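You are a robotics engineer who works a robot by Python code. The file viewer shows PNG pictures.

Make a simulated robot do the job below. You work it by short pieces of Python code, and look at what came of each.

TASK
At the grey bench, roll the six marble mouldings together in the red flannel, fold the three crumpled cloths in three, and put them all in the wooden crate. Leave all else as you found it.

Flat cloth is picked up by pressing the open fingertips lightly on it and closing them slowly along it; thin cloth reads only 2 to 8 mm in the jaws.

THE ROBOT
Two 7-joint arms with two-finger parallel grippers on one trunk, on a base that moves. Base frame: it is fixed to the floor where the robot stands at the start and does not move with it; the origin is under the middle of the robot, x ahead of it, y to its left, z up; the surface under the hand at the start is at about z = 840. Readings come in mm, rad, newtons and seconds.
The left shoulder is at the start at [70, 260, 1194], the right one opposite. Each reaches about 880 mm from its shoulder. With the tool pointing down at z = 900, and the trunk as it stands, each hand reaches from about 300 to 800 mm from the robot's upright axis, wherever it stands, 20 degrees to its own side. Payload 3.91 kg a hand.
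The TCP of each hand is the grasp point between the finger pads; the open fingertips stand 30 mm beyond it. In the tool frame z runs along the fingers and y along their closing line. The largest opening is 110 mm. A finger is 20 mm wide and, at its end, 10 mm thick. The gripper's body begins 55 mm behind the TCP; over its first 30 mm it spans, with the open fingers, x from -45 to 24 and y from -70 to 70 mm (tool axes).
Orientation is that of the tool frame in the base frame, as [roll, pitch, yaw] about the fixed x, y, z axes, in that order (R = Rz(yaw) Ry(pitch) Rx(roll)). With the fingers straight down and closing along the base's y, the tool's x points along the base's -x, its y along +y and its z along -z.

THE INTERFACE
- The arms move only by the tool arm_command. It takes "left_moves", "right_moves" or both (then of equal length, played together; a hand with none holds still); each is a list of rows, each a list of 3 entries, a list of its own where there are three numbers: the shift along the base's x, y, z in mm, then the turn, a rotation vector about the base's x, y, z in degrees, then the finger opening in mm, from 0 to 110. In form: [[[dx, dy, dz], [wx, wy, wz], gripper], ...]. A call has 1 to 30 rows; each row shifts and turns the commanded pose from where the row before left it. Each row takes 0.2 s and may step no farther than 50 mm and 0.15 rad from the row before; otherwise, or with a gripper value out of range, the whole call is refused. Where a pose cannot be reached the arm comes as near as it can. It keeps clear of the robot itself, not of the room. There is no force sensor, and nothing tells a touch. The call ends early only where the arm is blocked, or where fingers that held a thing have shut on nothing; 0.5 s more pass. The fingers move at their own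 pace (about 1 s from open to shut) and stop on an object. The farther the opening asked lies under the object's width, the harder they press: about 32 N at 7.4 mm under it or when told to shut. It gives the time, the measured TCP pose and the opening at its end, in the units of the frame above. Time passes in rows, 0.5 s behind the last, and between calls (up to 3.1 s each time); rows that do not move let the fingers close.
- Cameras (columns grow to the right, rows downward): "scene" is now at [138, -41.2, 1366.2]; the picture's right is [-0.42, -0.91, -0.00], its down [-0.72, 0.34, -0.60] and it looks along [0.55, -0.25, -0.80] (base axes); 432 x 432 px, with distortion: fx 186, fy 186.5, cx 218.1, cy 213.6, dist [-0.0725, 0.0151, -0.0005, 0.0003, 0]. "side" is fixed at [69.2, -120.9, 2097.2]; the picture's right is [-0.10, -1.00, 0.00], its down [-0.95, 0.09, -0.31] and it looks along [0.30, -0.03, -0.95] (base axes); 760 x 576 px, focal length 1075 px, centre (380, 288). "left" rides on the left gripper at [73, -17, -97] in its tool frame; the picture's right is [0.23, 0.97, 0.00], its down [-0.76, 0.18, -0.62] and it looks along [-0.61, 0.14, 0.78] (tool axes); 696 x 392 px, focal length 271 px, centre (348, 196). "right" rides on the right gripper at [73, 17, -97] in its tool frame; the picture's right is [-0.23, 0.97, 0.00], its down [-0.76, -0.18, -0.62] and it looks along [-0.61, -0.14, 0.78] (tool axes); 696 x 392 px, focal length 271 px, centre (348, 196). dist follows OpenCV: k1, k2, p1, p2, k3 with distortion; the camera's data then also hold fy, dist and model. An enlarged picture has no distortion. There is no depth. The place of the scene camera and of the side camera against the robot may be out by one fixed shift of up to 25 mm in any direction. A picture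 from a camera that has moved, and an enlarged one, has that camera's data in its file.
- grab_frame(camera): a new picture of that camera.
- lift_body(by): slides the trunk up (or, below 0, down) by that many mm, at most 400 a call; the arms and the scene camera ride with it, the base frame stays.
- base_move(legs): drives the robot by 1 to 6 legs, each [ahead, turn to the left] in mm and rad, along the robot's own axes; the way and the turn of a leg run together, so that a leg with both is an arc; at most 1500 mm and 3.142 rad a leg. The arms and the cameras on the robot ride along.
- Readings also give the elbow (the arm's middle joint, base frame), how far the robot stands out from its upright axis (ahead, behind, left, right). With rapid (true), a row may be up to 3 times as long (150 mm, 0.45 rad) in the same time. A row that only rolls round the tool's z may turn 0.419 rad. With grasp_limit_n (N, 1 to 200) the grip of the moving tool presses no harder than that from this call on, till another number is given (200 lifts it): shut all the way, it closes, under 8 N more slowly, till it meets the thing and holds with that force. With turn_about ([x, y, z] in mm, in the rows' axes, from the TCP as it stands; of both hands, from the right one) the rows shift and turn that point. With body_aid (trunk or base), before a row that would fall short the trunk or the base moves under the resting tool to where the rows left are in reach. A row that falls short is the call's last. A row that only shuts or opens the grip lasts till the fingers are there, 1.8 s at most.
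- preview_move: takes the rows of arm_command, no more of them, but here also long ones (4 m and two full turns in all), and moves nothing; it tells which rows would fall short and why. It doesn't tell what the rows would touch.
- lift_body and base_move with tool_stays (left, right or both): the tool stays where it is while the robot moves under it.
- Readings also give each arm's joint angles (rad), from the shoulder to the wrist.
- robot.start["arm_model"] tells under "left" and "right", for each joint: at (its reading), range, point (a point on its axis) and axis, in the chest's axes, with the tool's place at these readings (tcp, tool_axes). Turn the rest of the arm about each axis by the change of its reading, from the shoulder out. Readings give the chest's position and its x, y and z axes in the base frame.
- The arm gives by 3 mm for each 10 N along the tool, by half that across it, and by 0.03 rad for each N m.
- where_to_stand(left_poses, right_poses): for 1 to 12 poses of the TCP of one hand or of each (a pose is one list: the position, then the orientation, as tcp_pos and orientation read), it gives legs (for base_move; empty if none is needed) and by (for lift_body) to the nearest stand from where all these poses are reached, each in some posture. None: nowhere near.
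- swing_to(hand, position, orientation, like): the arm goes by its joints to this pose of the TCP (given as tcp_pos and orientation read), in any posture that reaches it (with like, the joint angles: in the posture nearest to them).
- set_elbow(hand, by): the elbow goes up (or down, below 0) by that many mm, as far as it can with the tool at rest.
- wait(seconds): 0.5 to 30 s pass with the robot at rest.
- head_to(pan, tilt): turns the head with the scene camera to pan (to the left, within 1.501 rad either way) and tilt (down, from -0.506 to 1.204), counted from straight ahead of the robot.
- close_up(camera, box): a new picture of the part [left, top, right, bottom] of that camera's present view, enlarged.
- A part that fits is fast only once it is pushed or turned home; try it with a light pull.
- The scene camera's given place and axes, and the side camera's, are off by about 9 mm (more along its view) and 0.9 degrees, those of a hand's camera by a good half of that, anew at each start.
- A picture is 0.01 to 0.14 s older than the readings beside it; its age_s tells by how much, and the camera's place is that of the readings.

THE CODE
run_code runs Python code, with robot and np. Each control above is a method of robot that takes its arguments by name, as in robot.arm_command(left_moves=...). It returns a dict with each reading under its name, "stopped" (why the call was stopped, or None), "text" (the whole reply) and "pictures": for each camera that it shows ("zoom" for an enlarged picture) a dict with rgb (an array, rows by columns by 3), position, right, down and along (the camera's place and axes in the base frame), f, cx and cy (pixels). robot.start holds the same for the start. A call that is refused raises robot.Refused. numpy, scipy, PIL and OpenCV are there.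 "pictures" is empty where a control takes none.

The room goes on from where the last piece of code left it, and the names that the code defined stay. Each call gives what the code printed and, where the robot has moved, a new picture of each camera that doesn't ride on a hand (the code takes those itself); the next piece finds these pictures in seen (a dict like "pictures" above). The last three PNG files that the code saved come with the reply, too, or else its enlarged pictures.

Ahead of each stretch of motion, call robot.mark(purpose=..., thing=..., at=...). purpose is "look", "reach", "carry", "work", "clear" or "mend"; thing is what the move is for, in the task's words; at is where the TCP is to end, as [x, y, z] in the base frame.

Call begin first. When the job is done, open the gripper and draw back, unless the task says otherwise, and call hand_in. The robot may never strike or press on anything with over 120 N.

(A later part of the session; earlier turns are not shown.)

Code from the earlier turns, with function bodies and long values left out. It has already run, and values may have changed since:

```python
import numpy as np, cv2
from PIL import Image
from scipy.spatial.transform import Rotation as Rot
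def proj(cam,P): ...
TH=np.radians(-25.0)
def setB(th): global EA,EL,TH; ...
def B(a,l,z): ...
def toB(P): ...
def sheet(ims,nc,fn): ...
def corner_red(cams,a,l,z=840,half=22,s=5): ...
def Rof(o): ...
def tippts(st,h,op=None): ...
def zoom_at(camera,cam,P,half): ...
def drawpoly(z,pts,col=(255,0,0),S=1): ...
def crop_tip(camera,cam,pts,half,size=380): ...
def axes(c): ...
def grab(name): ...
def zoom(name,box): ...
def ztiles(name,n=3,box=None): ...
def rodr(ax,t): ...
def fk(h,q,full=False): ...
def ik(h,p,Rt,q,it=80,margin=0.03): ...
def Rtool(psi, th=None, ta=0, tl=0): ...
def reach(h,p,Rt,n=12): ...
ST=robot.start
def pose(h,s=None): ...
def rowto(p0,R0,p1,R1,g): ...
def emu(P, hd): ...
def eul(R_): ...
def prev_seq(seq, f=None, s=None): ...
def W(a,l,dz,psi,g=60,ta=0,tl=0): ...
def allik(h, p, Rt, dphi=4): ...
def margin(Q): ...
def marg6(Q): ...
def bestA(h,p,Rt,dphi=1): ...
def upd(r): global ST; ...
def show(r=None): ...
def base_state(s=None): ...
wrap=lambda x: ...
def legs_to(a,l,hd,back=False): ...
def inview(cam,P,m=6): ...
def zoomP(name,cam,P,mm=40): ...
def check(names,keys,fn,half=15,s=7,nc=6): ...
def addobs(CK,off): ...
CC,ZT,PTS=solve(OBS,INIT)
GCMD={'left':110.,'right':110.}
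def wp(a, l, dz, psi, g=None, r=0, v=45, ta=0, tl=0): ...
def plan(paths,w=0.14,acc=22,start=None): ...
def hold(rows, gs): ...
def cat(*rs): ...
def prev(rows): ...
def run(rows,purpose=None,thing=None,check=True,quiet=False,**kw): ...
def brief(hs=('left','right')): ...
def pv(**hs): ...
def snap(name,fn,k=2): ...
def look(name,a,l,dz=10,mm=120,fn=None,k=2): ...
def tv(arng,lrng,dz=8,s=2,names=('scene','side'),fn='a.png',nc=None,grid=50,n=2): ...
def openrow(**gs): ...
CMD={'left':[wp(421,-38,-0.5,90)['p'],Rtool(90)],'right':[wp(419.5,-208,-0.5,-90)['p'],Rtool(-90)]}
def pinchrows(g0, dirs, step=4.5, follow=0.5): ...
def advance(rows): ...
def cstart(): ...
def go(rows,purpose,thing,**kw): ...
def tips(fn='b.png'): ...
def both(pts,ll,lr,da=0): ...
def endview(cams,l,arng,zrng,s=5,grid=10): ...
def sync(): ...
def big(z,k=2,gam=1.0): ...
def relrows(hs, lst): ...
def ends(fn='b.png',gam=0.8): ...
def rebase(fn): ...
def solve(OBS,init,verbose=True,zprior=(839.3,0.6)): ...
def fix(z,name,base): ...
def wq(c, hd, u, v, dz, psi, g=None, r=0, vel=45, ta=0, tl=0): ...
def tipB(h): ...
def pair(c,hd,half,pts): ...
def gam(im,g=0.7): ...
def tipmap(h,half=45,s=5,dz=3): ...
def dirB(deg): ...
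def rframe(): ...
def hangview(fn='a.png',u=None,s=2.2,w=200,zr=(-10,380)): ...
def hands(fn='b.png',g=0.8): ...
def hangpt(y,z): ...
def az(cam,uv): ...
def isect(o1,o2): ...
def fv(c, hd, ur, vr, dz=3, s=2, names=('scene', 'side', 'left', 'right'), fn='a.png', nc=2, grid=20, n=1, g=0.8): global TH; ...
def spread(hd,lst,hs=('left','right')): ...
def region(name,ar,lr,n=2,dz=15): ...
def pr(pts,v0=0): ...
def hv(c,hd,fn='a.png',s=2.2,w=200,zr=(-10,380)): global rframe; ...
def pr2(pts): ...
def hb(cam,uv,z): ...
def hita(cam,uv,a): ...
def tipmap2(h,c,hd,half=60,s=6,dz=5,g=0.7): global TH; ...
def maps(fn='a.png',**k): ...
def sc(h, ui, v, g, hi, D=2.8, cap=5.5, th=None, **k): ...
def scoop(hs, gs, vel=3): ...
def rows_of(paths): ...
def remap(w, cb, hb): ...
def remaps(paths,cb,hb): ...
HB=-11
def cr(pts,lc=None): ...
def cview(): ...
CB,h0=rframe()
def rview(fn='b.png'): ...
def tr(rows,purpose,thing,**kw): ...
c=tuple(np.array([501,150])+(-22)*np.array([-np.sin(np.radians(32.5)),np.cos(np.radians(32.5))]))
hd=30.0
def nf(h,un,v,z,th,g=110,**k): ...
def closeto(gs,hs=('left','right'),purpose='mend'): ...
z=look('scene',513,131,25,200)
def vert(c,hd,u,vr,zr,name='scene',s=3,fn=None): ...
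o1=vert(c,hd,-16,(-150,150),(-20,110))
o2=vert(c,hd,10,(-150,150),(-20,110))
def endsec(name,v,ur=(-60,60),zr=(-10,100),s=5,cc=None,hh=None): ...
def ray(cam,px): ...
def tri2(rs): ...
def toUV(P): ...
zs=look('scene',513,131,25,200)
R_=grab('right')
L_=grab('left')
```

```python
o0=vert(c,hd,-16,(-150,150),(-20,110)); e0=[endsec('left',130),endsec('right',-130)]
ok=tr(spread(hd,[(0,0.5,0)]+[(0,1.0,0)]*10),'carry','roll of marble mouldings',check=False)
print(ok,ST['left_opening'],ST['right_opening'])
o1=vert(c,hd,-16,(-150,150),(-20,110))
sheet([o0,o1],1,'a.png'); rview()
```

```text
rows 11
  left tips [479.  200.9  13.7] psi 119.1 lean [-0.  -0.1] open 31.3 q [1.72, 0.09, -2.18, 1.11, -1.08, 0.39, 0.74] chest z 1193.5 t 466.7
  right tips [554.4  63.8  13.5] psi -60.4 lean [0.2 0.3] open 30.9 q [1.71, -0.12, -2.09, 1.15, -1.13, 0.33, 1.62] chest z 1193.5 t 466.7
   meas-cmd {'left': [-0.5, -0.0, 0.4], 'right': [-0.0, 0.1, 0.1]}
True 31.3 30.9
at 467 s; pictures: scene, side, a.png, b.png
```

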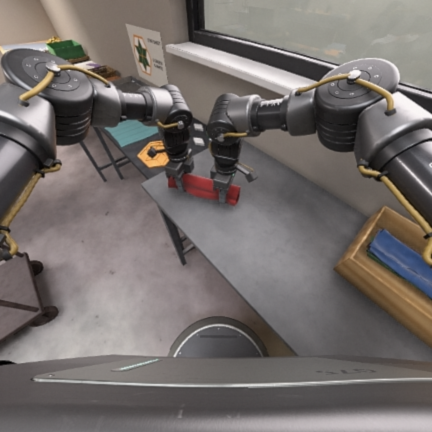

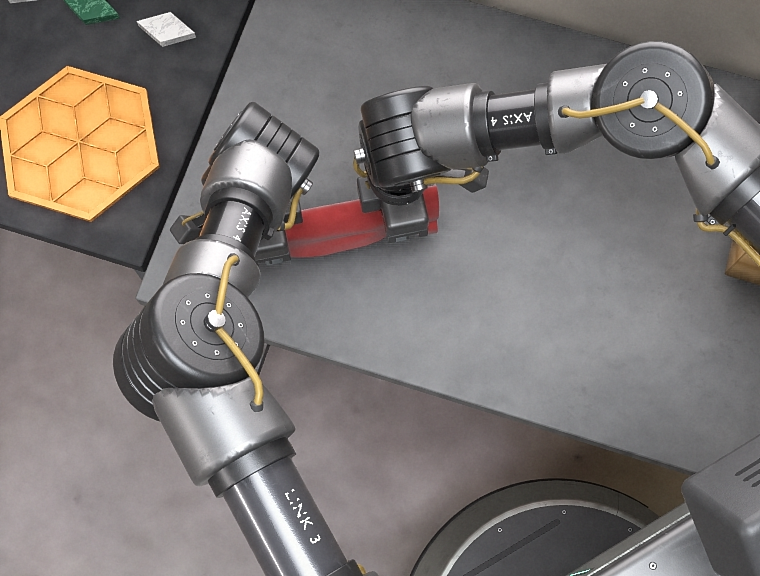

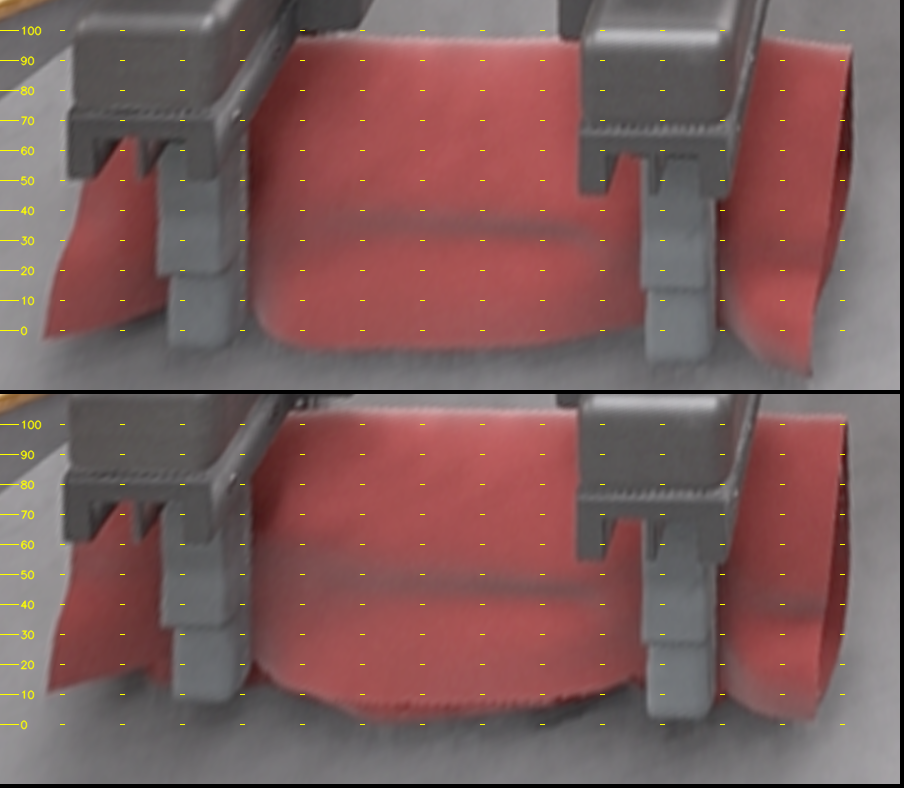

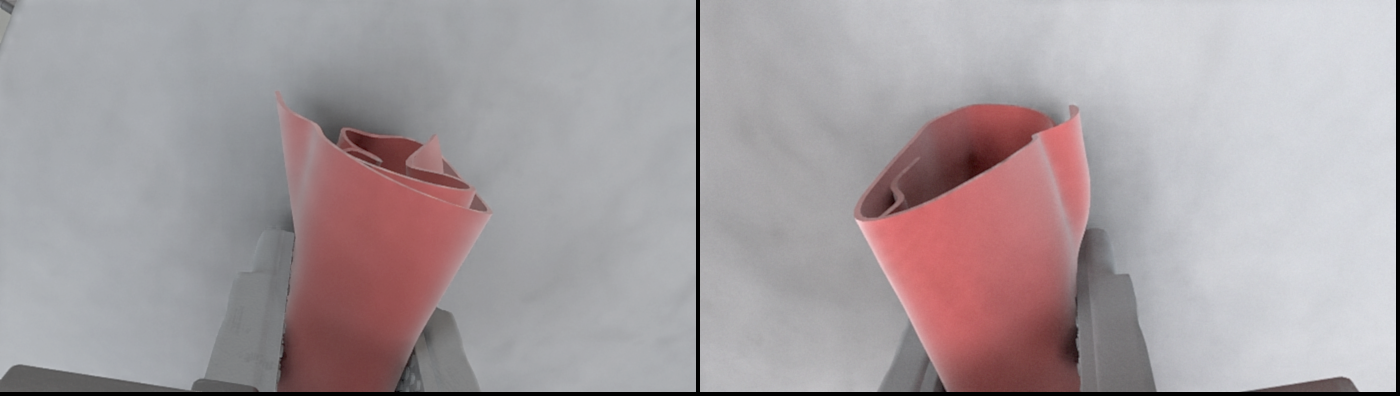

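```python
ok=tr(spread(hd,[(0,1.2,0)]*10),'carry','roll of marble mouldings',check=False)
print(ok,ST['left_opening'],ST['right_opening'])
o2=vert(c,hd,-16,(-150,150),(-20,110))
sheet([o1,o2],1,'a.png'); rview()
```

```text
rows 10
  left tips [479.5 201.3  24.9] psi 119.5 lean [-0.1 -0.2] open 27.5 q [1.74, 0.09, -2.18, 1.11, -1.1, 0.41, 0.74] chest z 1193.4 t 469.4
  right tips [554.7  64.1  24.9] psi -60.6 lean [0.2 0.3] open 27.9 q [1.73, -0.11, -2.08, 1.16, -1.14, 0.34, 1.63] chest z 1193.4 t 469.4
   meas-cmd {'left': [0.0, 0.4, -0.4], 'right': [0.2, 0.4, -0.5]}
True 27.5 27.9
at 470 s; pictures: scene, side, a.png, b.png
```

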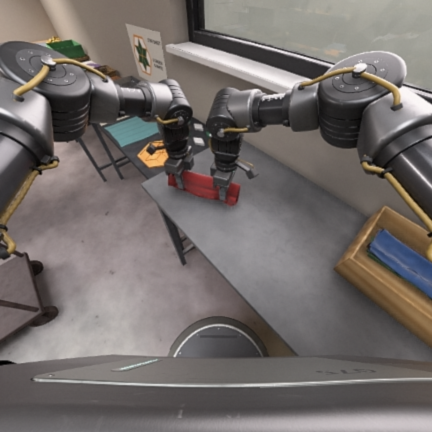

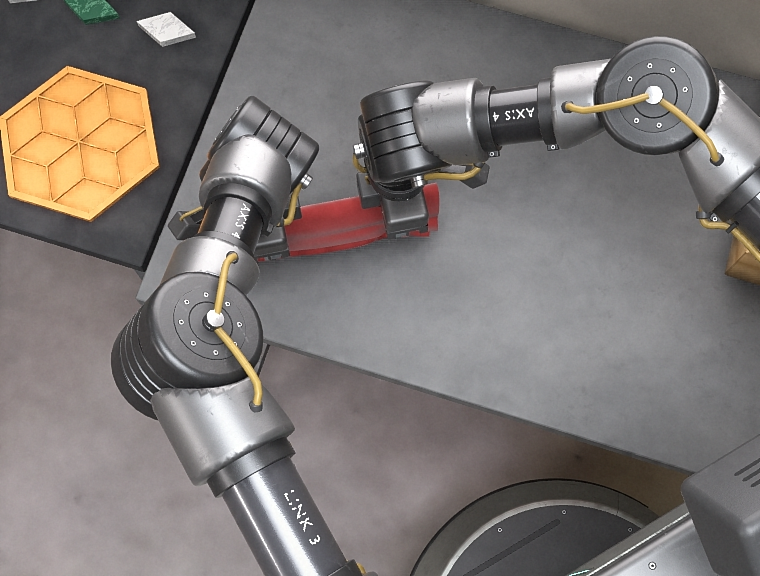

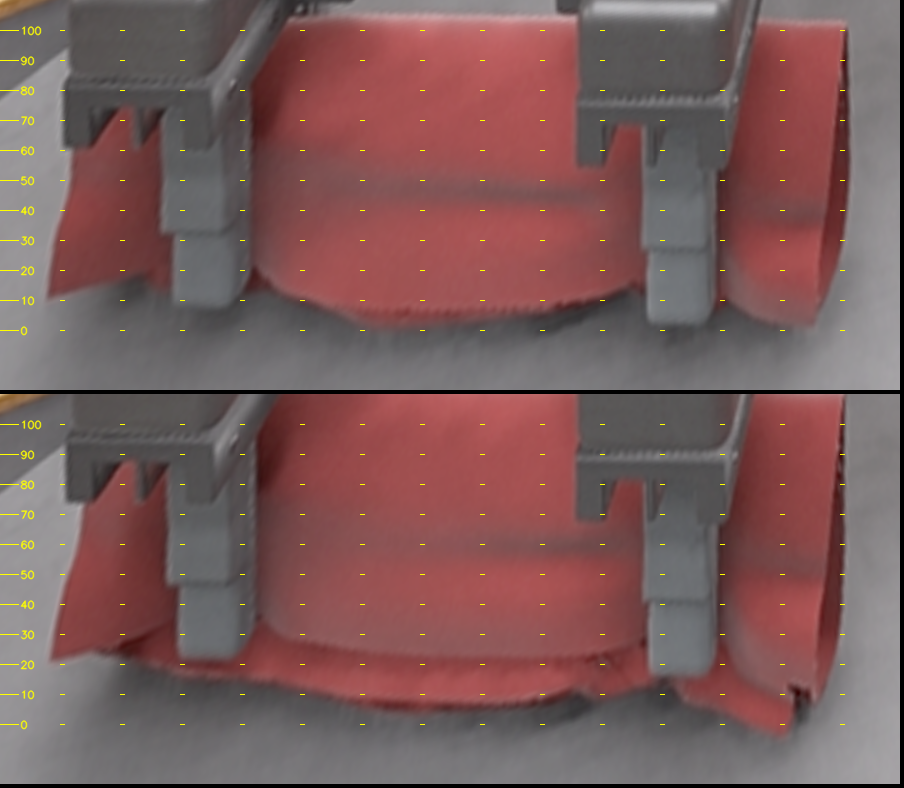

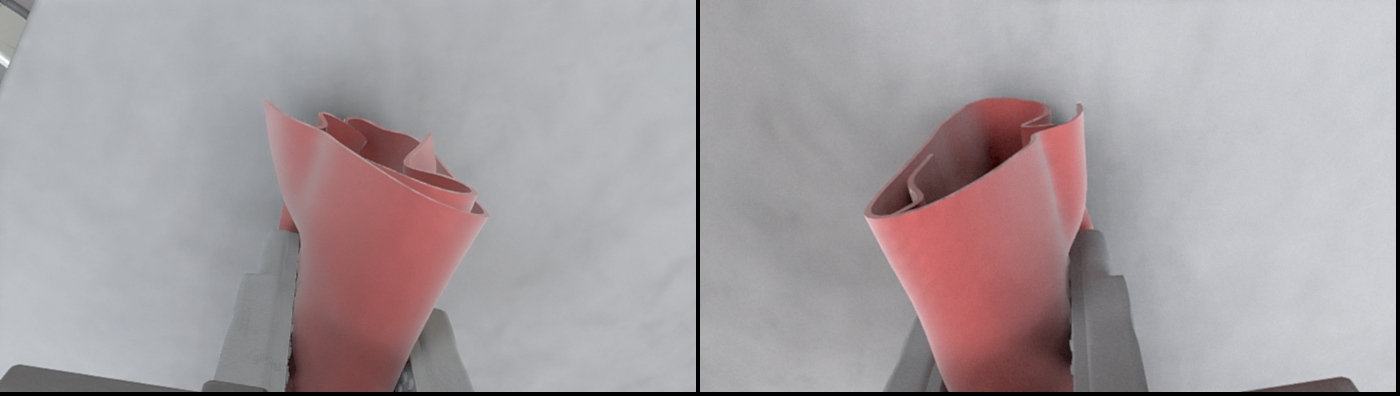

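```python
ok=tr(spread(hd,[(0,1.2,0)]*10),'carry','roll of marble mouldings',check=False)
print(ok,ST['left_opening'],ST['right_opening'])
o3=vert(c,hd,-16,(-150,150),(-20,110))
sheet([o2,o3],1,'a.png'); rview()
```

```text
rows 10
  left tips [479.9 201.1  36.1] psi 119.2 lean [-0. -0.] open 19.7 q [1.76, 0.1, -2.17, 1.13, -1.11, 0.41, 0.74] chest z 1193.4 t 471.9
  right tips [554.9  63.7  35.9] psi -60.6 lean [0.2 0. ] open 19.4 q [1.74, -0.11, -2.06, 1.16, -1.16, 0.35, 1.63] chest z 1193.4 t 471.9
   meas-cmd {'left': [0.4, 0.1, -1.2], 'right': [0.5, 0.2, -1.5]}
True 19.7 19.4
at 472 s; pictures: scene, side, a.png, b.png
```

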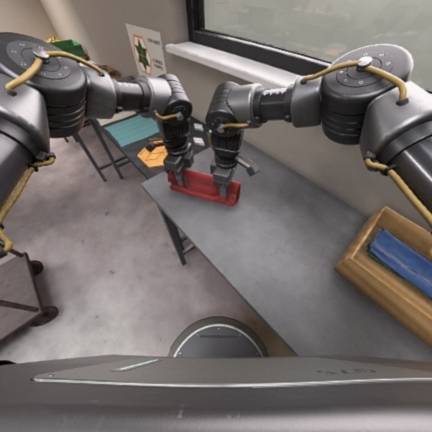

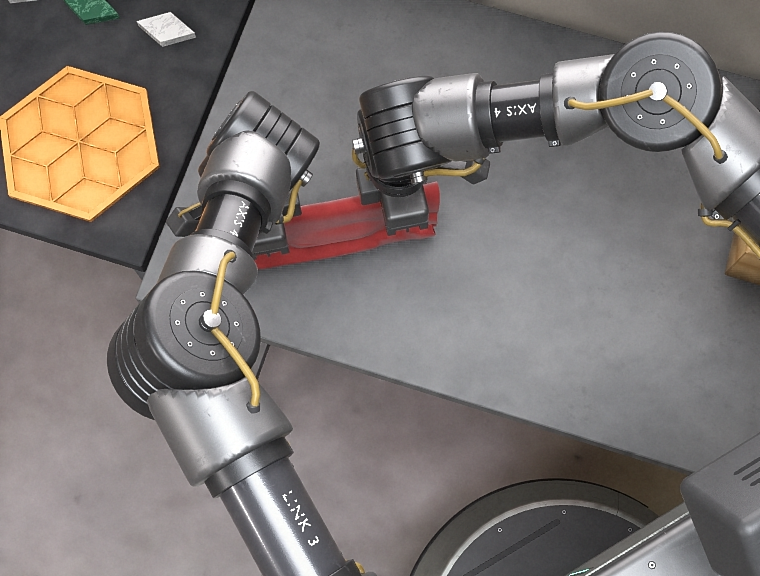

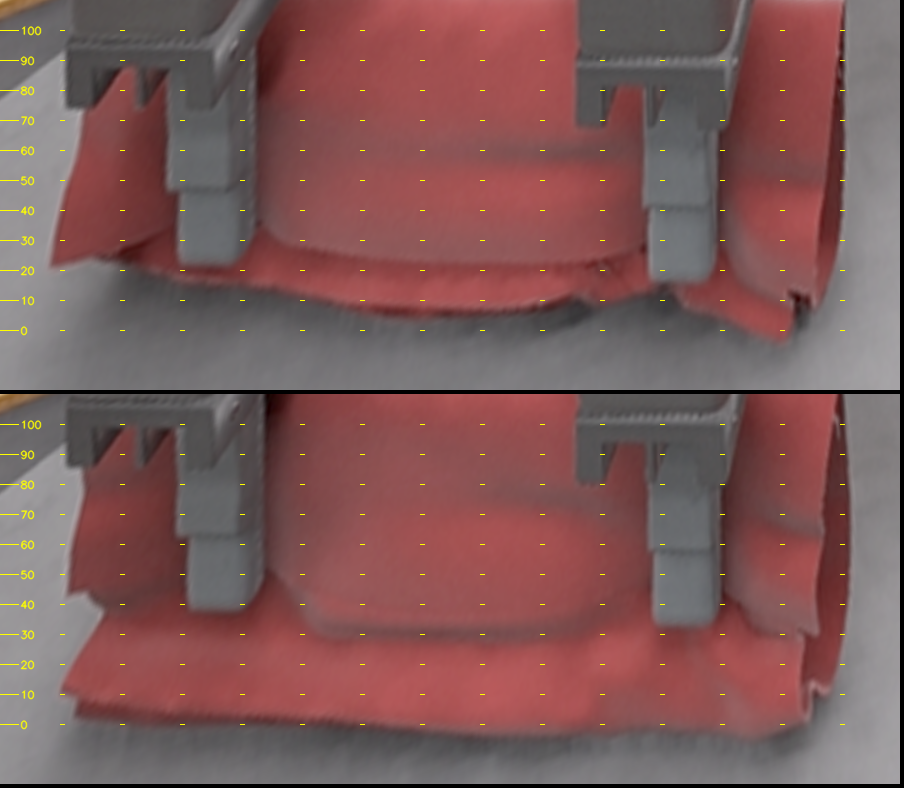

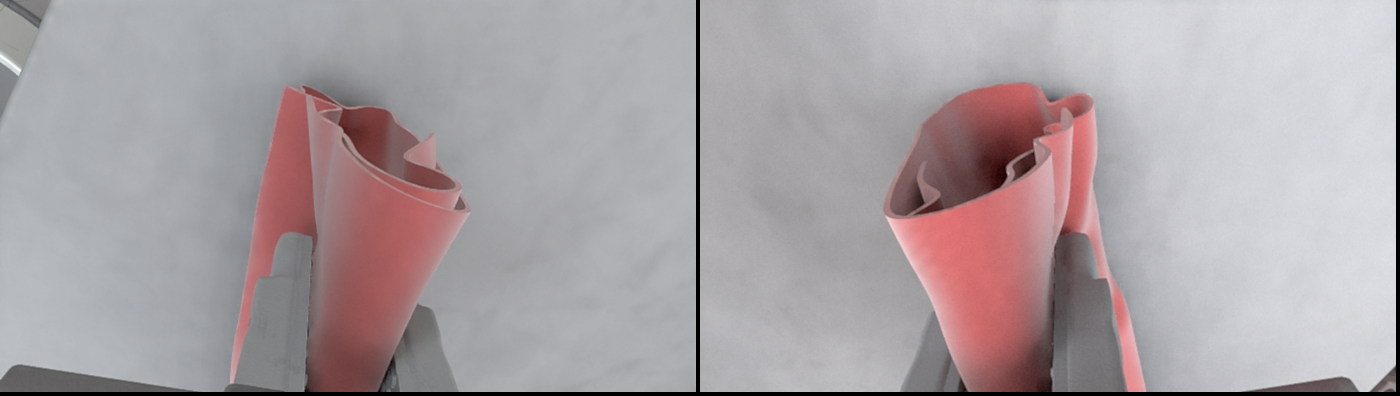

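```python
ok=tr(spread(hd,[(0,1.5,0)]*12),'carry','roll of marble mouldings',check=False)
print(ok,ST['left_opening'],ST['right_opening'])
o4=vert(c,hd,-16,(-150,150),(-20,110))
sheet([o3,o4],1,'a.png'); rview()
```

```text
rows 12
  left tips [479.7 201.5  53.1] psi 119.2 lean [-0. -0.] open 19.4 q [1.79, 0.1, -2.16, 1.14, -1.14, 0.43, 0.74] chest z 1193.4 t 475.0
  right tips [555.1  64.5  53.4] psi -60.6 lean [0.2 0. ] open 19.4 q [1.78, -0.1, -2.05, 1.17, -1.18, 0.37, 1.62] chest z 1193.4 t 475.0
   meas-cmd {'left': [0.2, 0.5, -2.2], 'right': [0.7, 1.0, -2.0]}
True 19.4 19.4
at 475 s; pictures: scene, side, a.png, b.png
```

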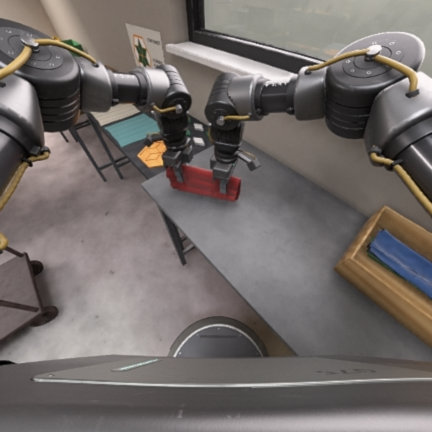

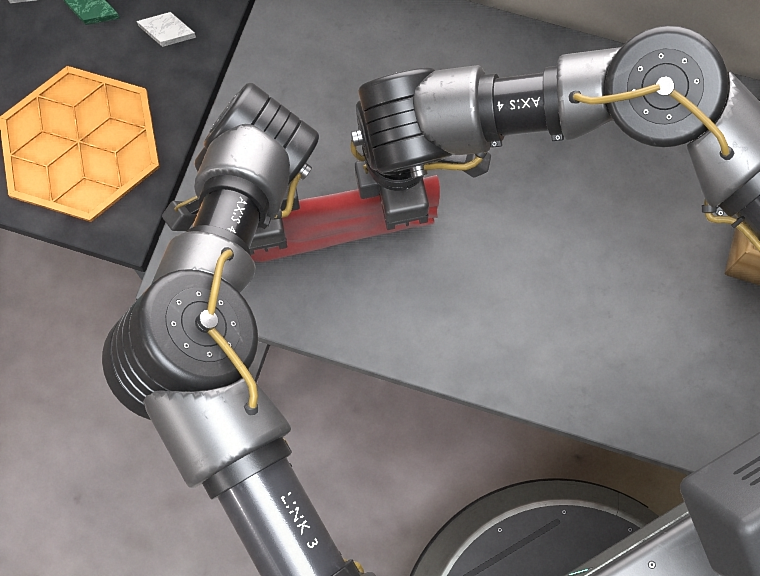

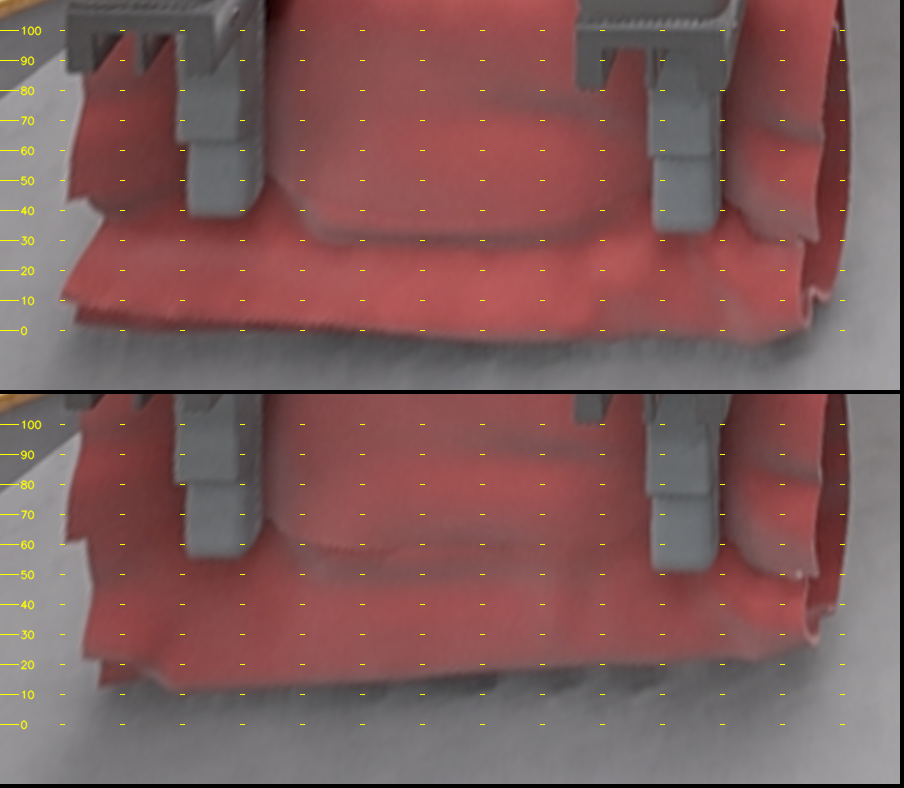

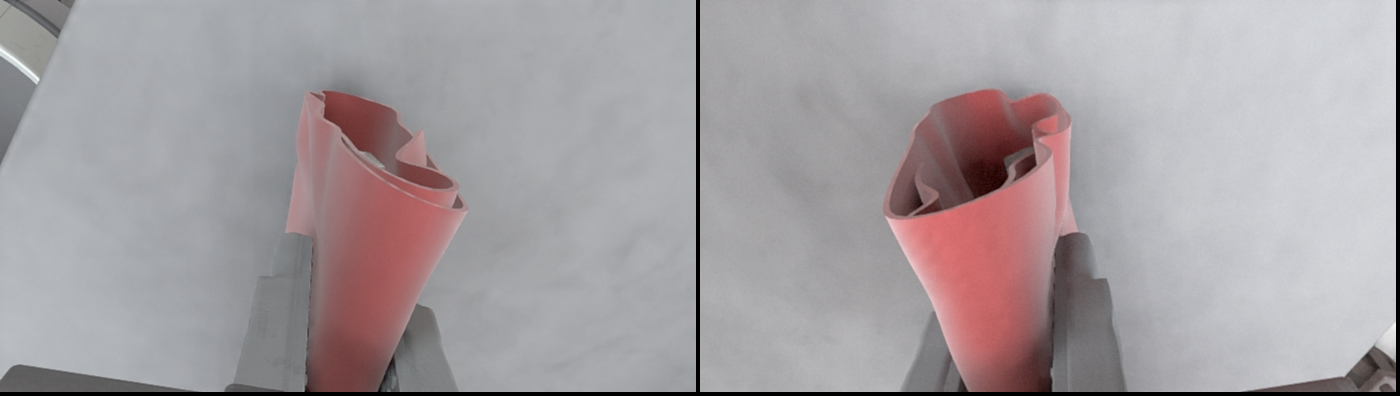

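```python
ok=tr(spread(hd,[(0,2,0)]*5),'carry','roll of marble mouldings',check=False)
o5=vert(c,hd,-16,(-150,150),(-20,110)); z5=[zoom('left',[240,40,520,260])['rgb'],zoom('right',[160,40,440,260])['rgb']]
upd(robot.wait(seconds=3)); brief()
o6=vert(c,hd,-16,(-150,150),(-20,110)); z6=[zoom('left',[240,40,520,260])['rgb'],zoom('right',[160,40,440,260])['rgb']]
sheet([o5,o6],1,'a.png'); sheet([gam(x,0.6) for x in z5+z6],2,'b.png')
```

```text
rows 5
  left tips [479.3 201.4  63.4] psi 119.3 lean [0. 0.] open 19.4 q [1.81, 0.1, -2.15, 1.15, -1.15, 0.44, 0.74] chest z 1193.4 t 476.6
  right tips [555.   64.5  63.8] psi -60.5 lean [0.2 0. ] open 19.4 q [1.79, -0.1, -2.04, 1.18, -1.2, 0.38, 1.62] chest z 1193.4 t 476.6
   meas-cmd {'left': [-0.3, 0.4, -1.9], 'right': [0.5, 1.0, -1.6]}
  left tips [479.3 201.5  63.3] psi 119.3 lean [0. 0.] open 19.4 q [1.81, 0.1, -2.15, 1.15, -1.15, 0.44, 0.74] chest z 1193.4 t 479.8
  right tips [555.   64.7  63.6] psi -60.5 lean [0.2 0. ] open 19.4 q [1.79, -0.1, -2.04, 1.18, -1.2, 0.38, 1.62] chest z 1193.4 t 479.8
at 480 s; pictures: scene, side, a.png, b.png
```

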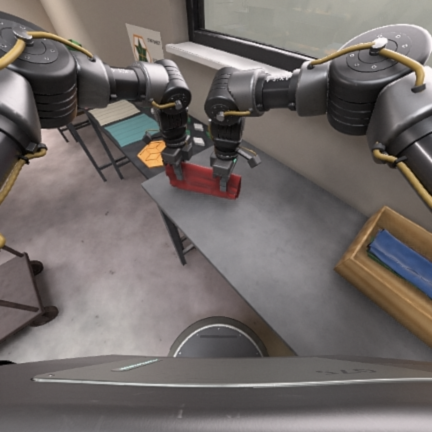

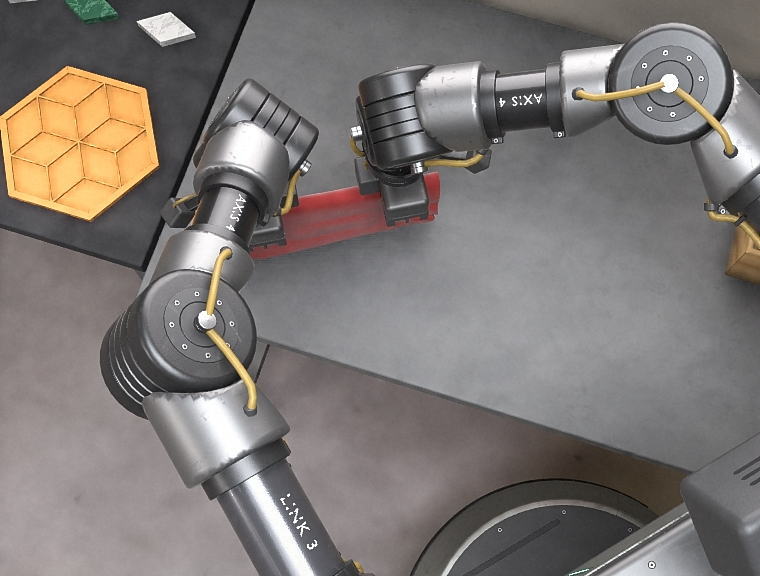

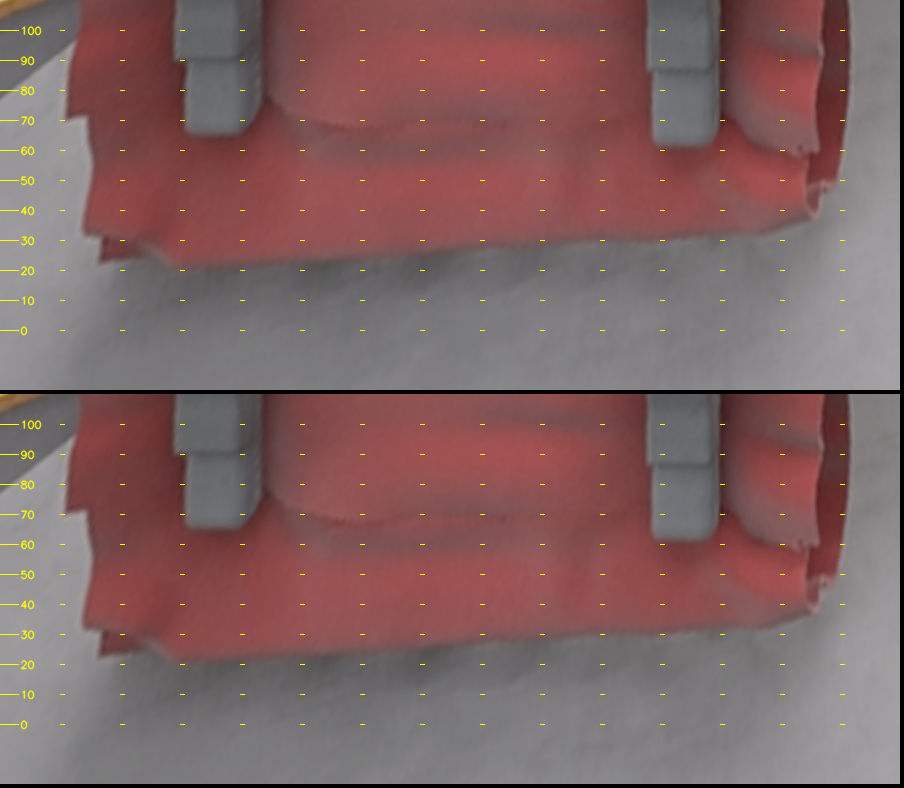

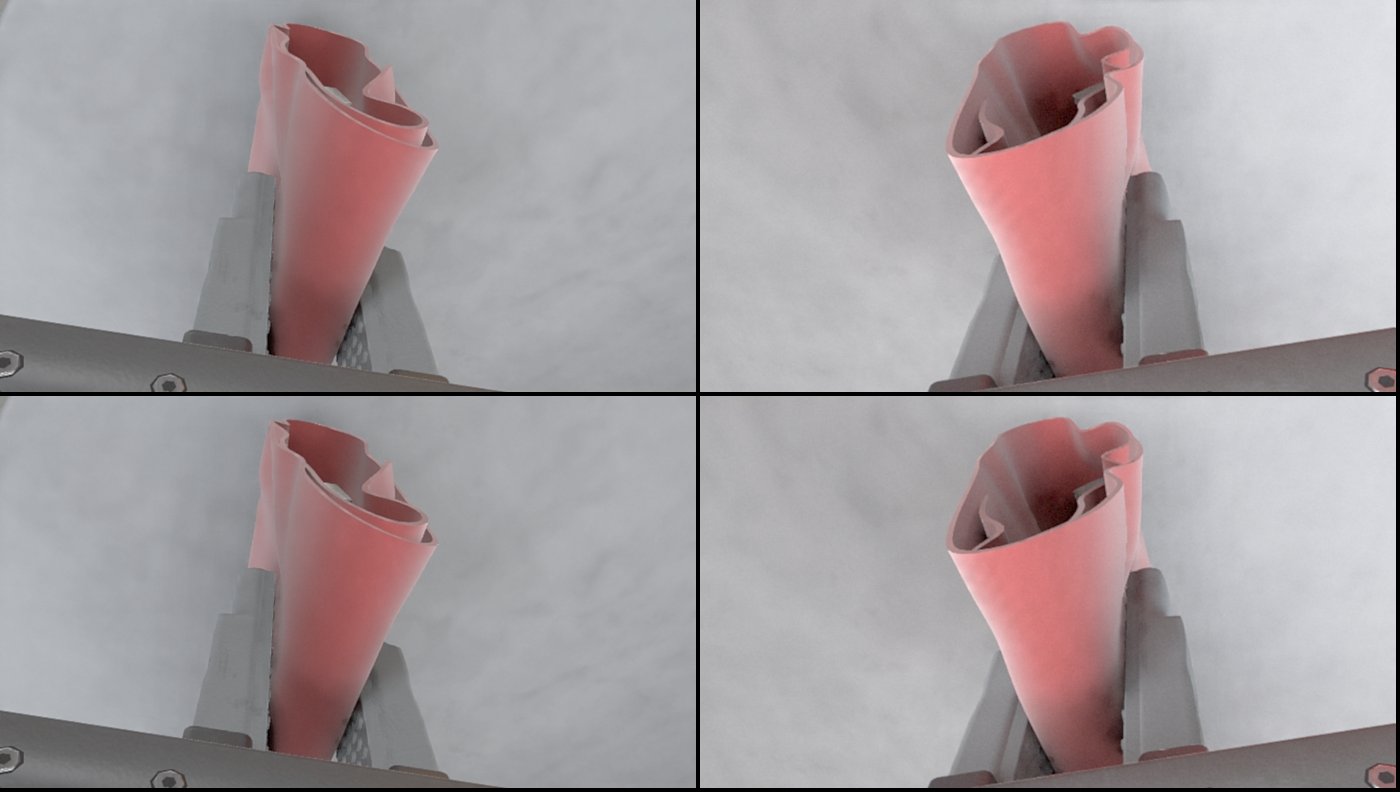

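```python
def pair_rows(ways,w=0.05,acc=5):
    # ways: poses of the middle between both hands, oriented like the left hand; both hands ride rigidly with it
    pc=(CMD['left'][0]+CMD['right'][0])/2; Rc=CMD['left'][1].copy()
    rr=plan({'left':ways},w=w,acc=acc,start={'left':(pc,Rc,GCMD['left'])})['left']
    off={h:(Rc.T@(CMD[h][0]-pc),Rc.T@CMD[h][1]) for h in CMD}; last={h:(CMD[h][0].copy(),CMD[h][1].copy()) for h in CMD}; out={h:[] for h in ('left','right')}
    for d,wv,g in rr:
        pc=pc+np.array(d); Rc=Rot.from_rotvec(np.radians(wv)).as_matrix()@Rc
        for h in out:
            p=pc+Rc@off[h][0]; R_=Rc@off[h][1]; out[h].append(rowto(last[h][0],last[h][1],p,R_,g)); last[h]=(p,R_)
    return out
HALF=78
cbn,thn=base_state(); CBn=toB(cbn)[:2]; print(CBn,CB,np.degrees(thn-TH))
tgt=remap(wp(690,-508,158,90,v=18),CB,HB)
rows=pair_rows([tgt])
print(len(rows['left']),np.round(toB(tgt['p']),1)); print(prev(rows))
for h in rows:
    p=CMD[h][0]+np.sum([x[0] for x in rows[h]],0); print(h,np.round(toB(p),1),np.round(np.linalg.norm((p-cbn)[:2] if len(cbn)>2 else p[:2]-cbn),1))
```

```text
[ 156.5240098 -360.2675594] [ 156.05959748 -361.45259998] 47.86092300356047
12 [ 558.1   21.  1026.2]
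every row is in reach
left [ 491.9   62.7 1026.2] 539.8
right [ 624.3  -20.8 1026.3] 578.0
at 480 s; pictures: scene, side
```

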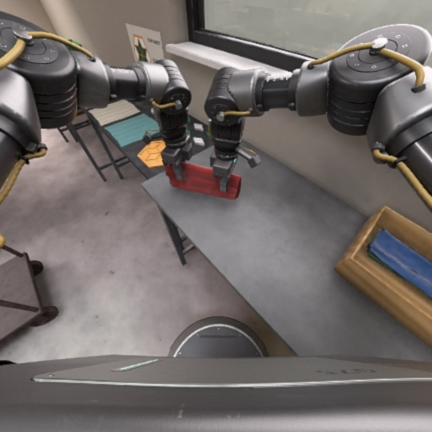

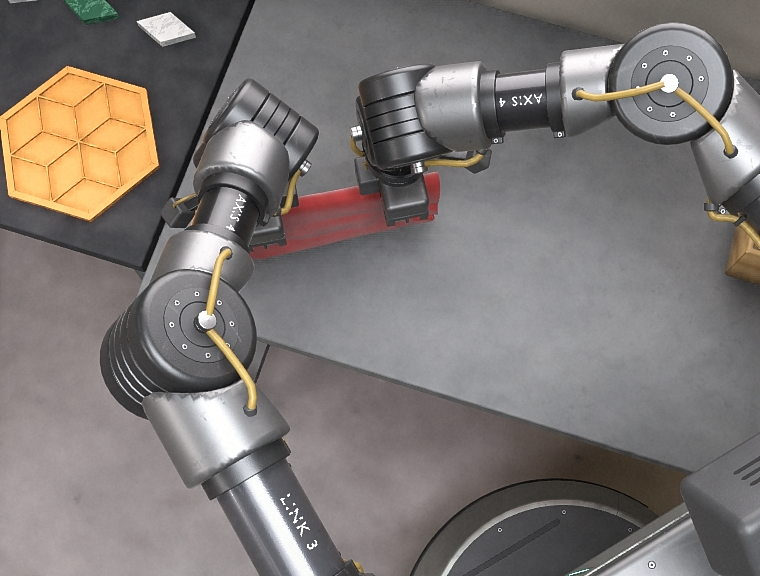

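```python
tgt=remap(wp(690,-508,158,90,v=13),CB,HB)
rows=pair_rows([tgt],w=0.04,acc=3)
ok=tr(rows,'carry','roll of marble mouldings')
print(ok,ST['left_opening'],ST['right_opening'])
rview()
z=look('scene',558,21,140,220); Image.fromarray(big(z,2,0.7)).save('a.png')
```

```text
rows 15
  left tips [492.   62.6 156.3] psi 148.2 lean [0.1 0. ] open 19.4 q [2.01, 0.03, -1.98, 1.5, -1.21, 0.46, 1.65] chest z 1193.4 t 483.3
  right tips [624.9 -20.3 156.4] psi -31.5 lean [0.  0.2] open 19.4 q [2.04, 0.18, -2.07, 1.53, -1.18, 0.47, 1.14] chest z 1193.4 t 483.3
   meas-cmd {'left': [0.0, -0.1, -1.7], 'right': [0.7, 0.3, -1.7]}
True 19.4 19.4
at 483 s; pictures: scene, side, b.png, a.png
```

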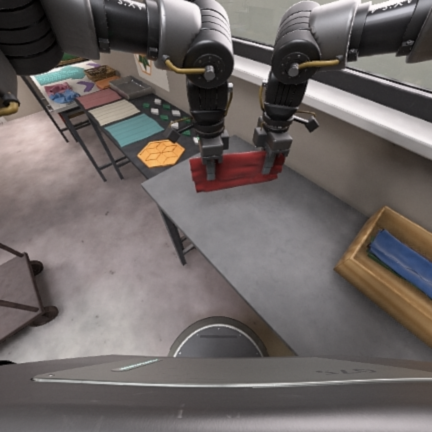

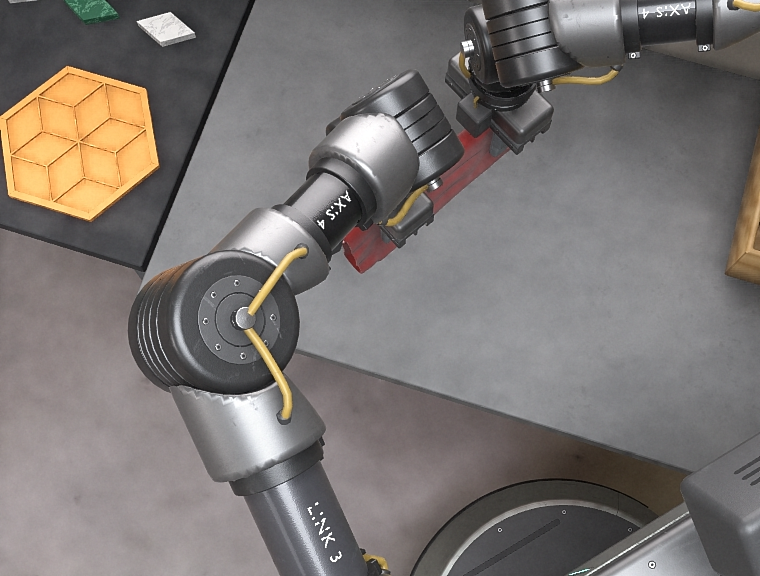

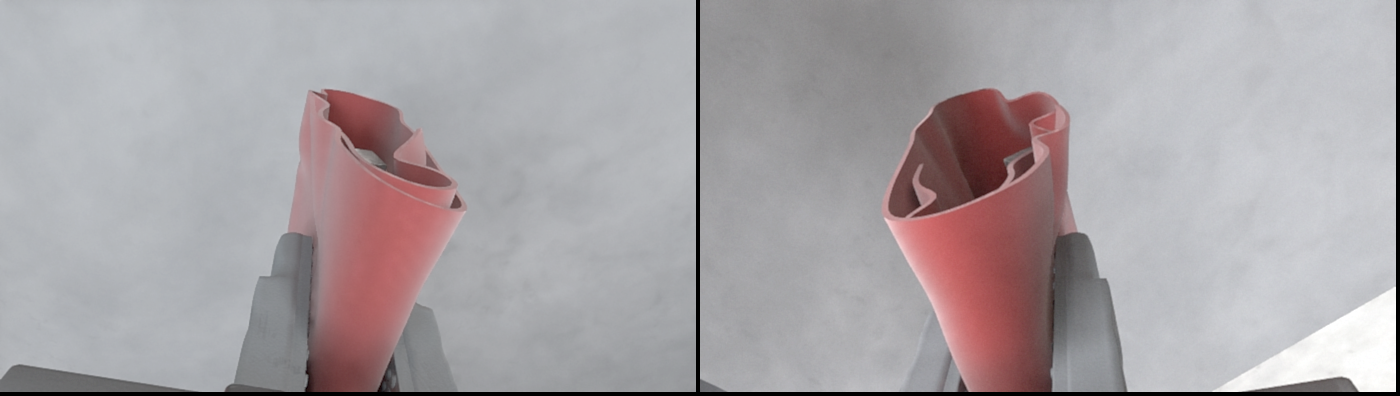

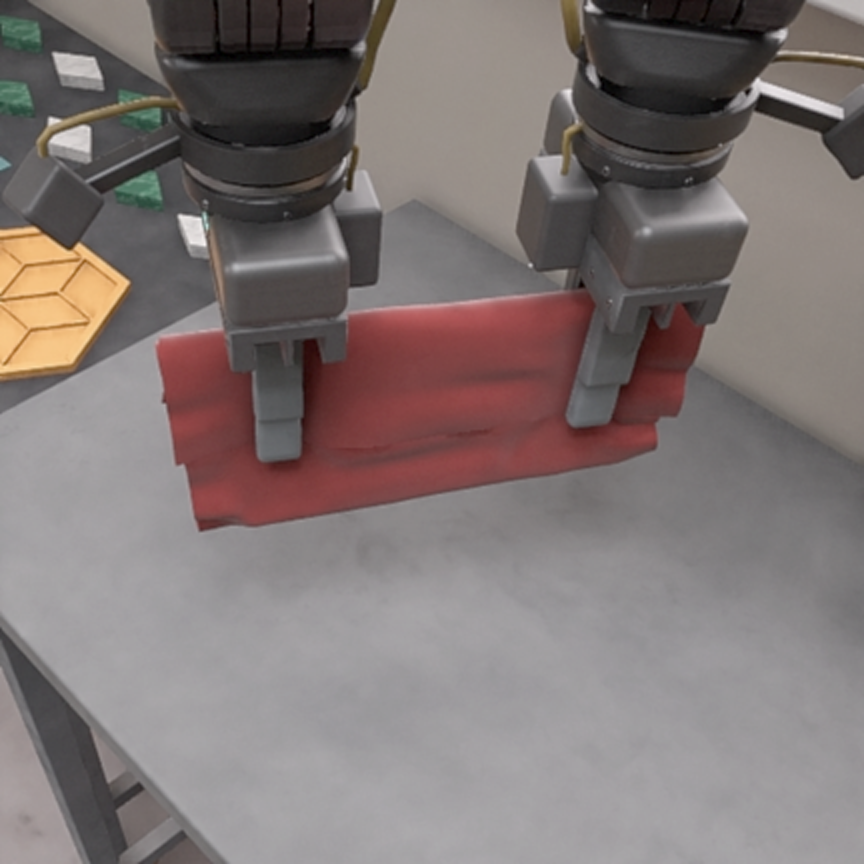

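```python
robot.mark(purpose='carry',thing='roll of marble mouldings',at=[float(x) for x in B(690,-586,ZT+188)])
turn=np.radians(HB)-(base_state()[1]-TH)
rebase(lambda: robot.base_move(legs=[[0.,float(turn)]]))
fv((0,0),0,(590,880),(-710,-320),names=('scene','left','right'),s=1.6,n=1,fn='a.png',nc=2,dz=82,g=0.65)
hands()
```

```text
base at [ 156.7 -362.2 1193.5] heading -11.4 stopped None
  left tips [ 692.1 -434.2  155.8] psi 89.3 lean [ 0.  -0.1] open 19.4 q [2.01, 0.03, -1.97, 1.5, -1.21, 0.46, 1.66] chest z 1193.5 t 496.5
  right tips [ 688.9 -590.7  157.3] psi -90.5 lean [0.2 0.1] open 19.4 q [2.04, 0.18, -2.07, 1.53, -1.18, 0.47, 1.13] chest z 1193.5 t 496.5
at 497 s; pictures: scene, side, a.png, b.png
```

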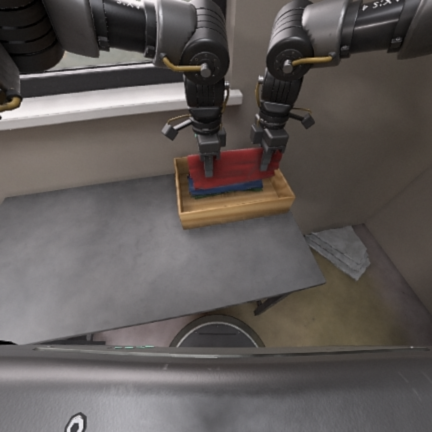

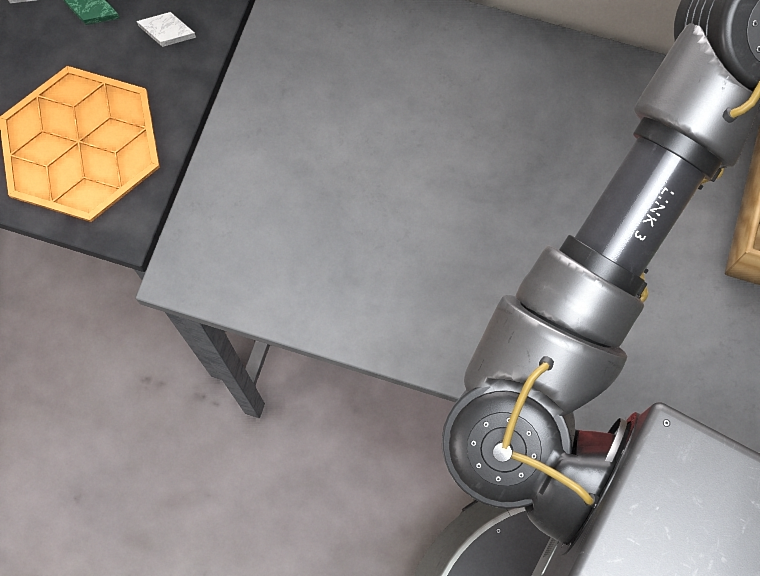

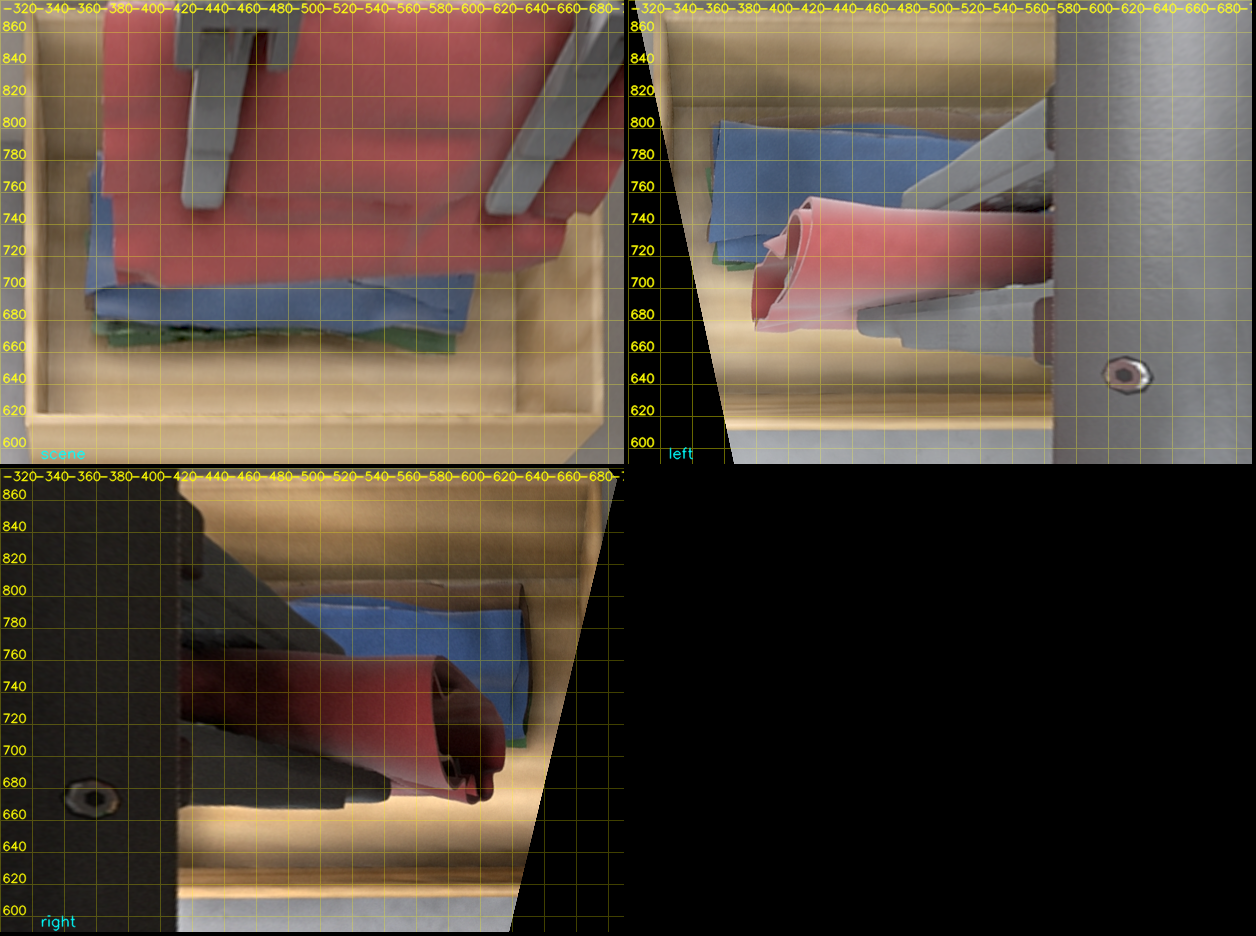

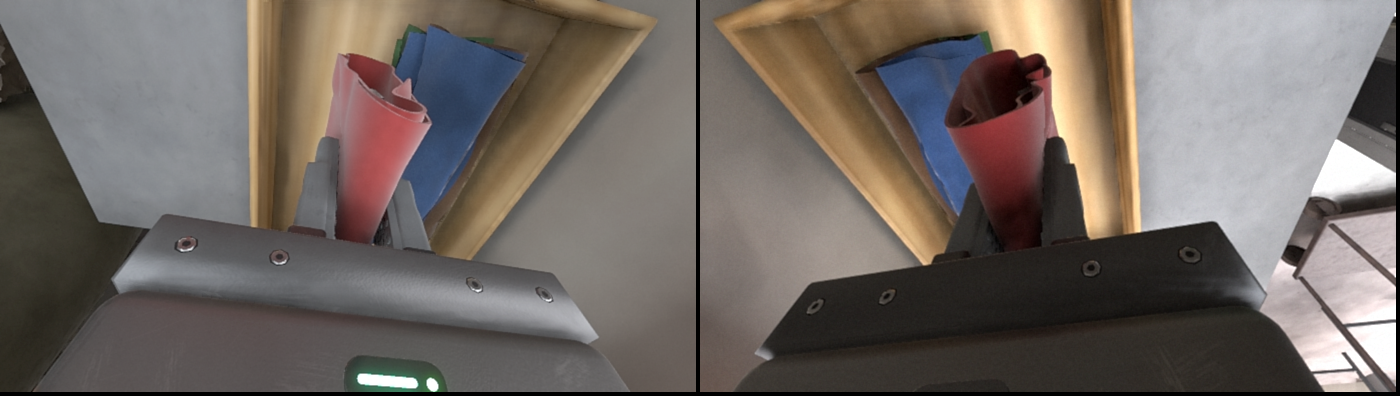

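```python
ways=[wp(686,-510,72,90,r=10,v=14),wp(685,-510,55,90,r=6,v=5),wp(670,-510,42,90,v=3)]
rows=pair_rows(ways,w=0.04,acc=3)
print(len(rows['left']))
ok=tr(rows,'carry','roll of marble mouldings')
rview()
z=look('scene',680,-510,50,300); Image.fromarray(big(z,2,0.7)).save('a.png')
```

```text
19
rows 19
  left tips [ 671.4 -430.9   39.9] psi 89.5 lean [-0.  -0.1] open 19.4 q [1.8, 0.02, -2.04, 1.57, -1.11, 0.23, 1.74] chest z 1193.9 t 501.0
  right tips [ 669.6 -587.5   42. ] psi -90.2 lean [ 0. -0.] open 19.4 q [1.83, 0.2, -2.12, 1.6, -1.07, 0.24, 1.2] chest z 1193.9 t 501.0
   meas-cmd {'left': [-0.0, 1.0, -1.4], 'right': [1.1, 0.7, -0.8]}
at 501 s; pictures: scene, side, b.png, a.png
```

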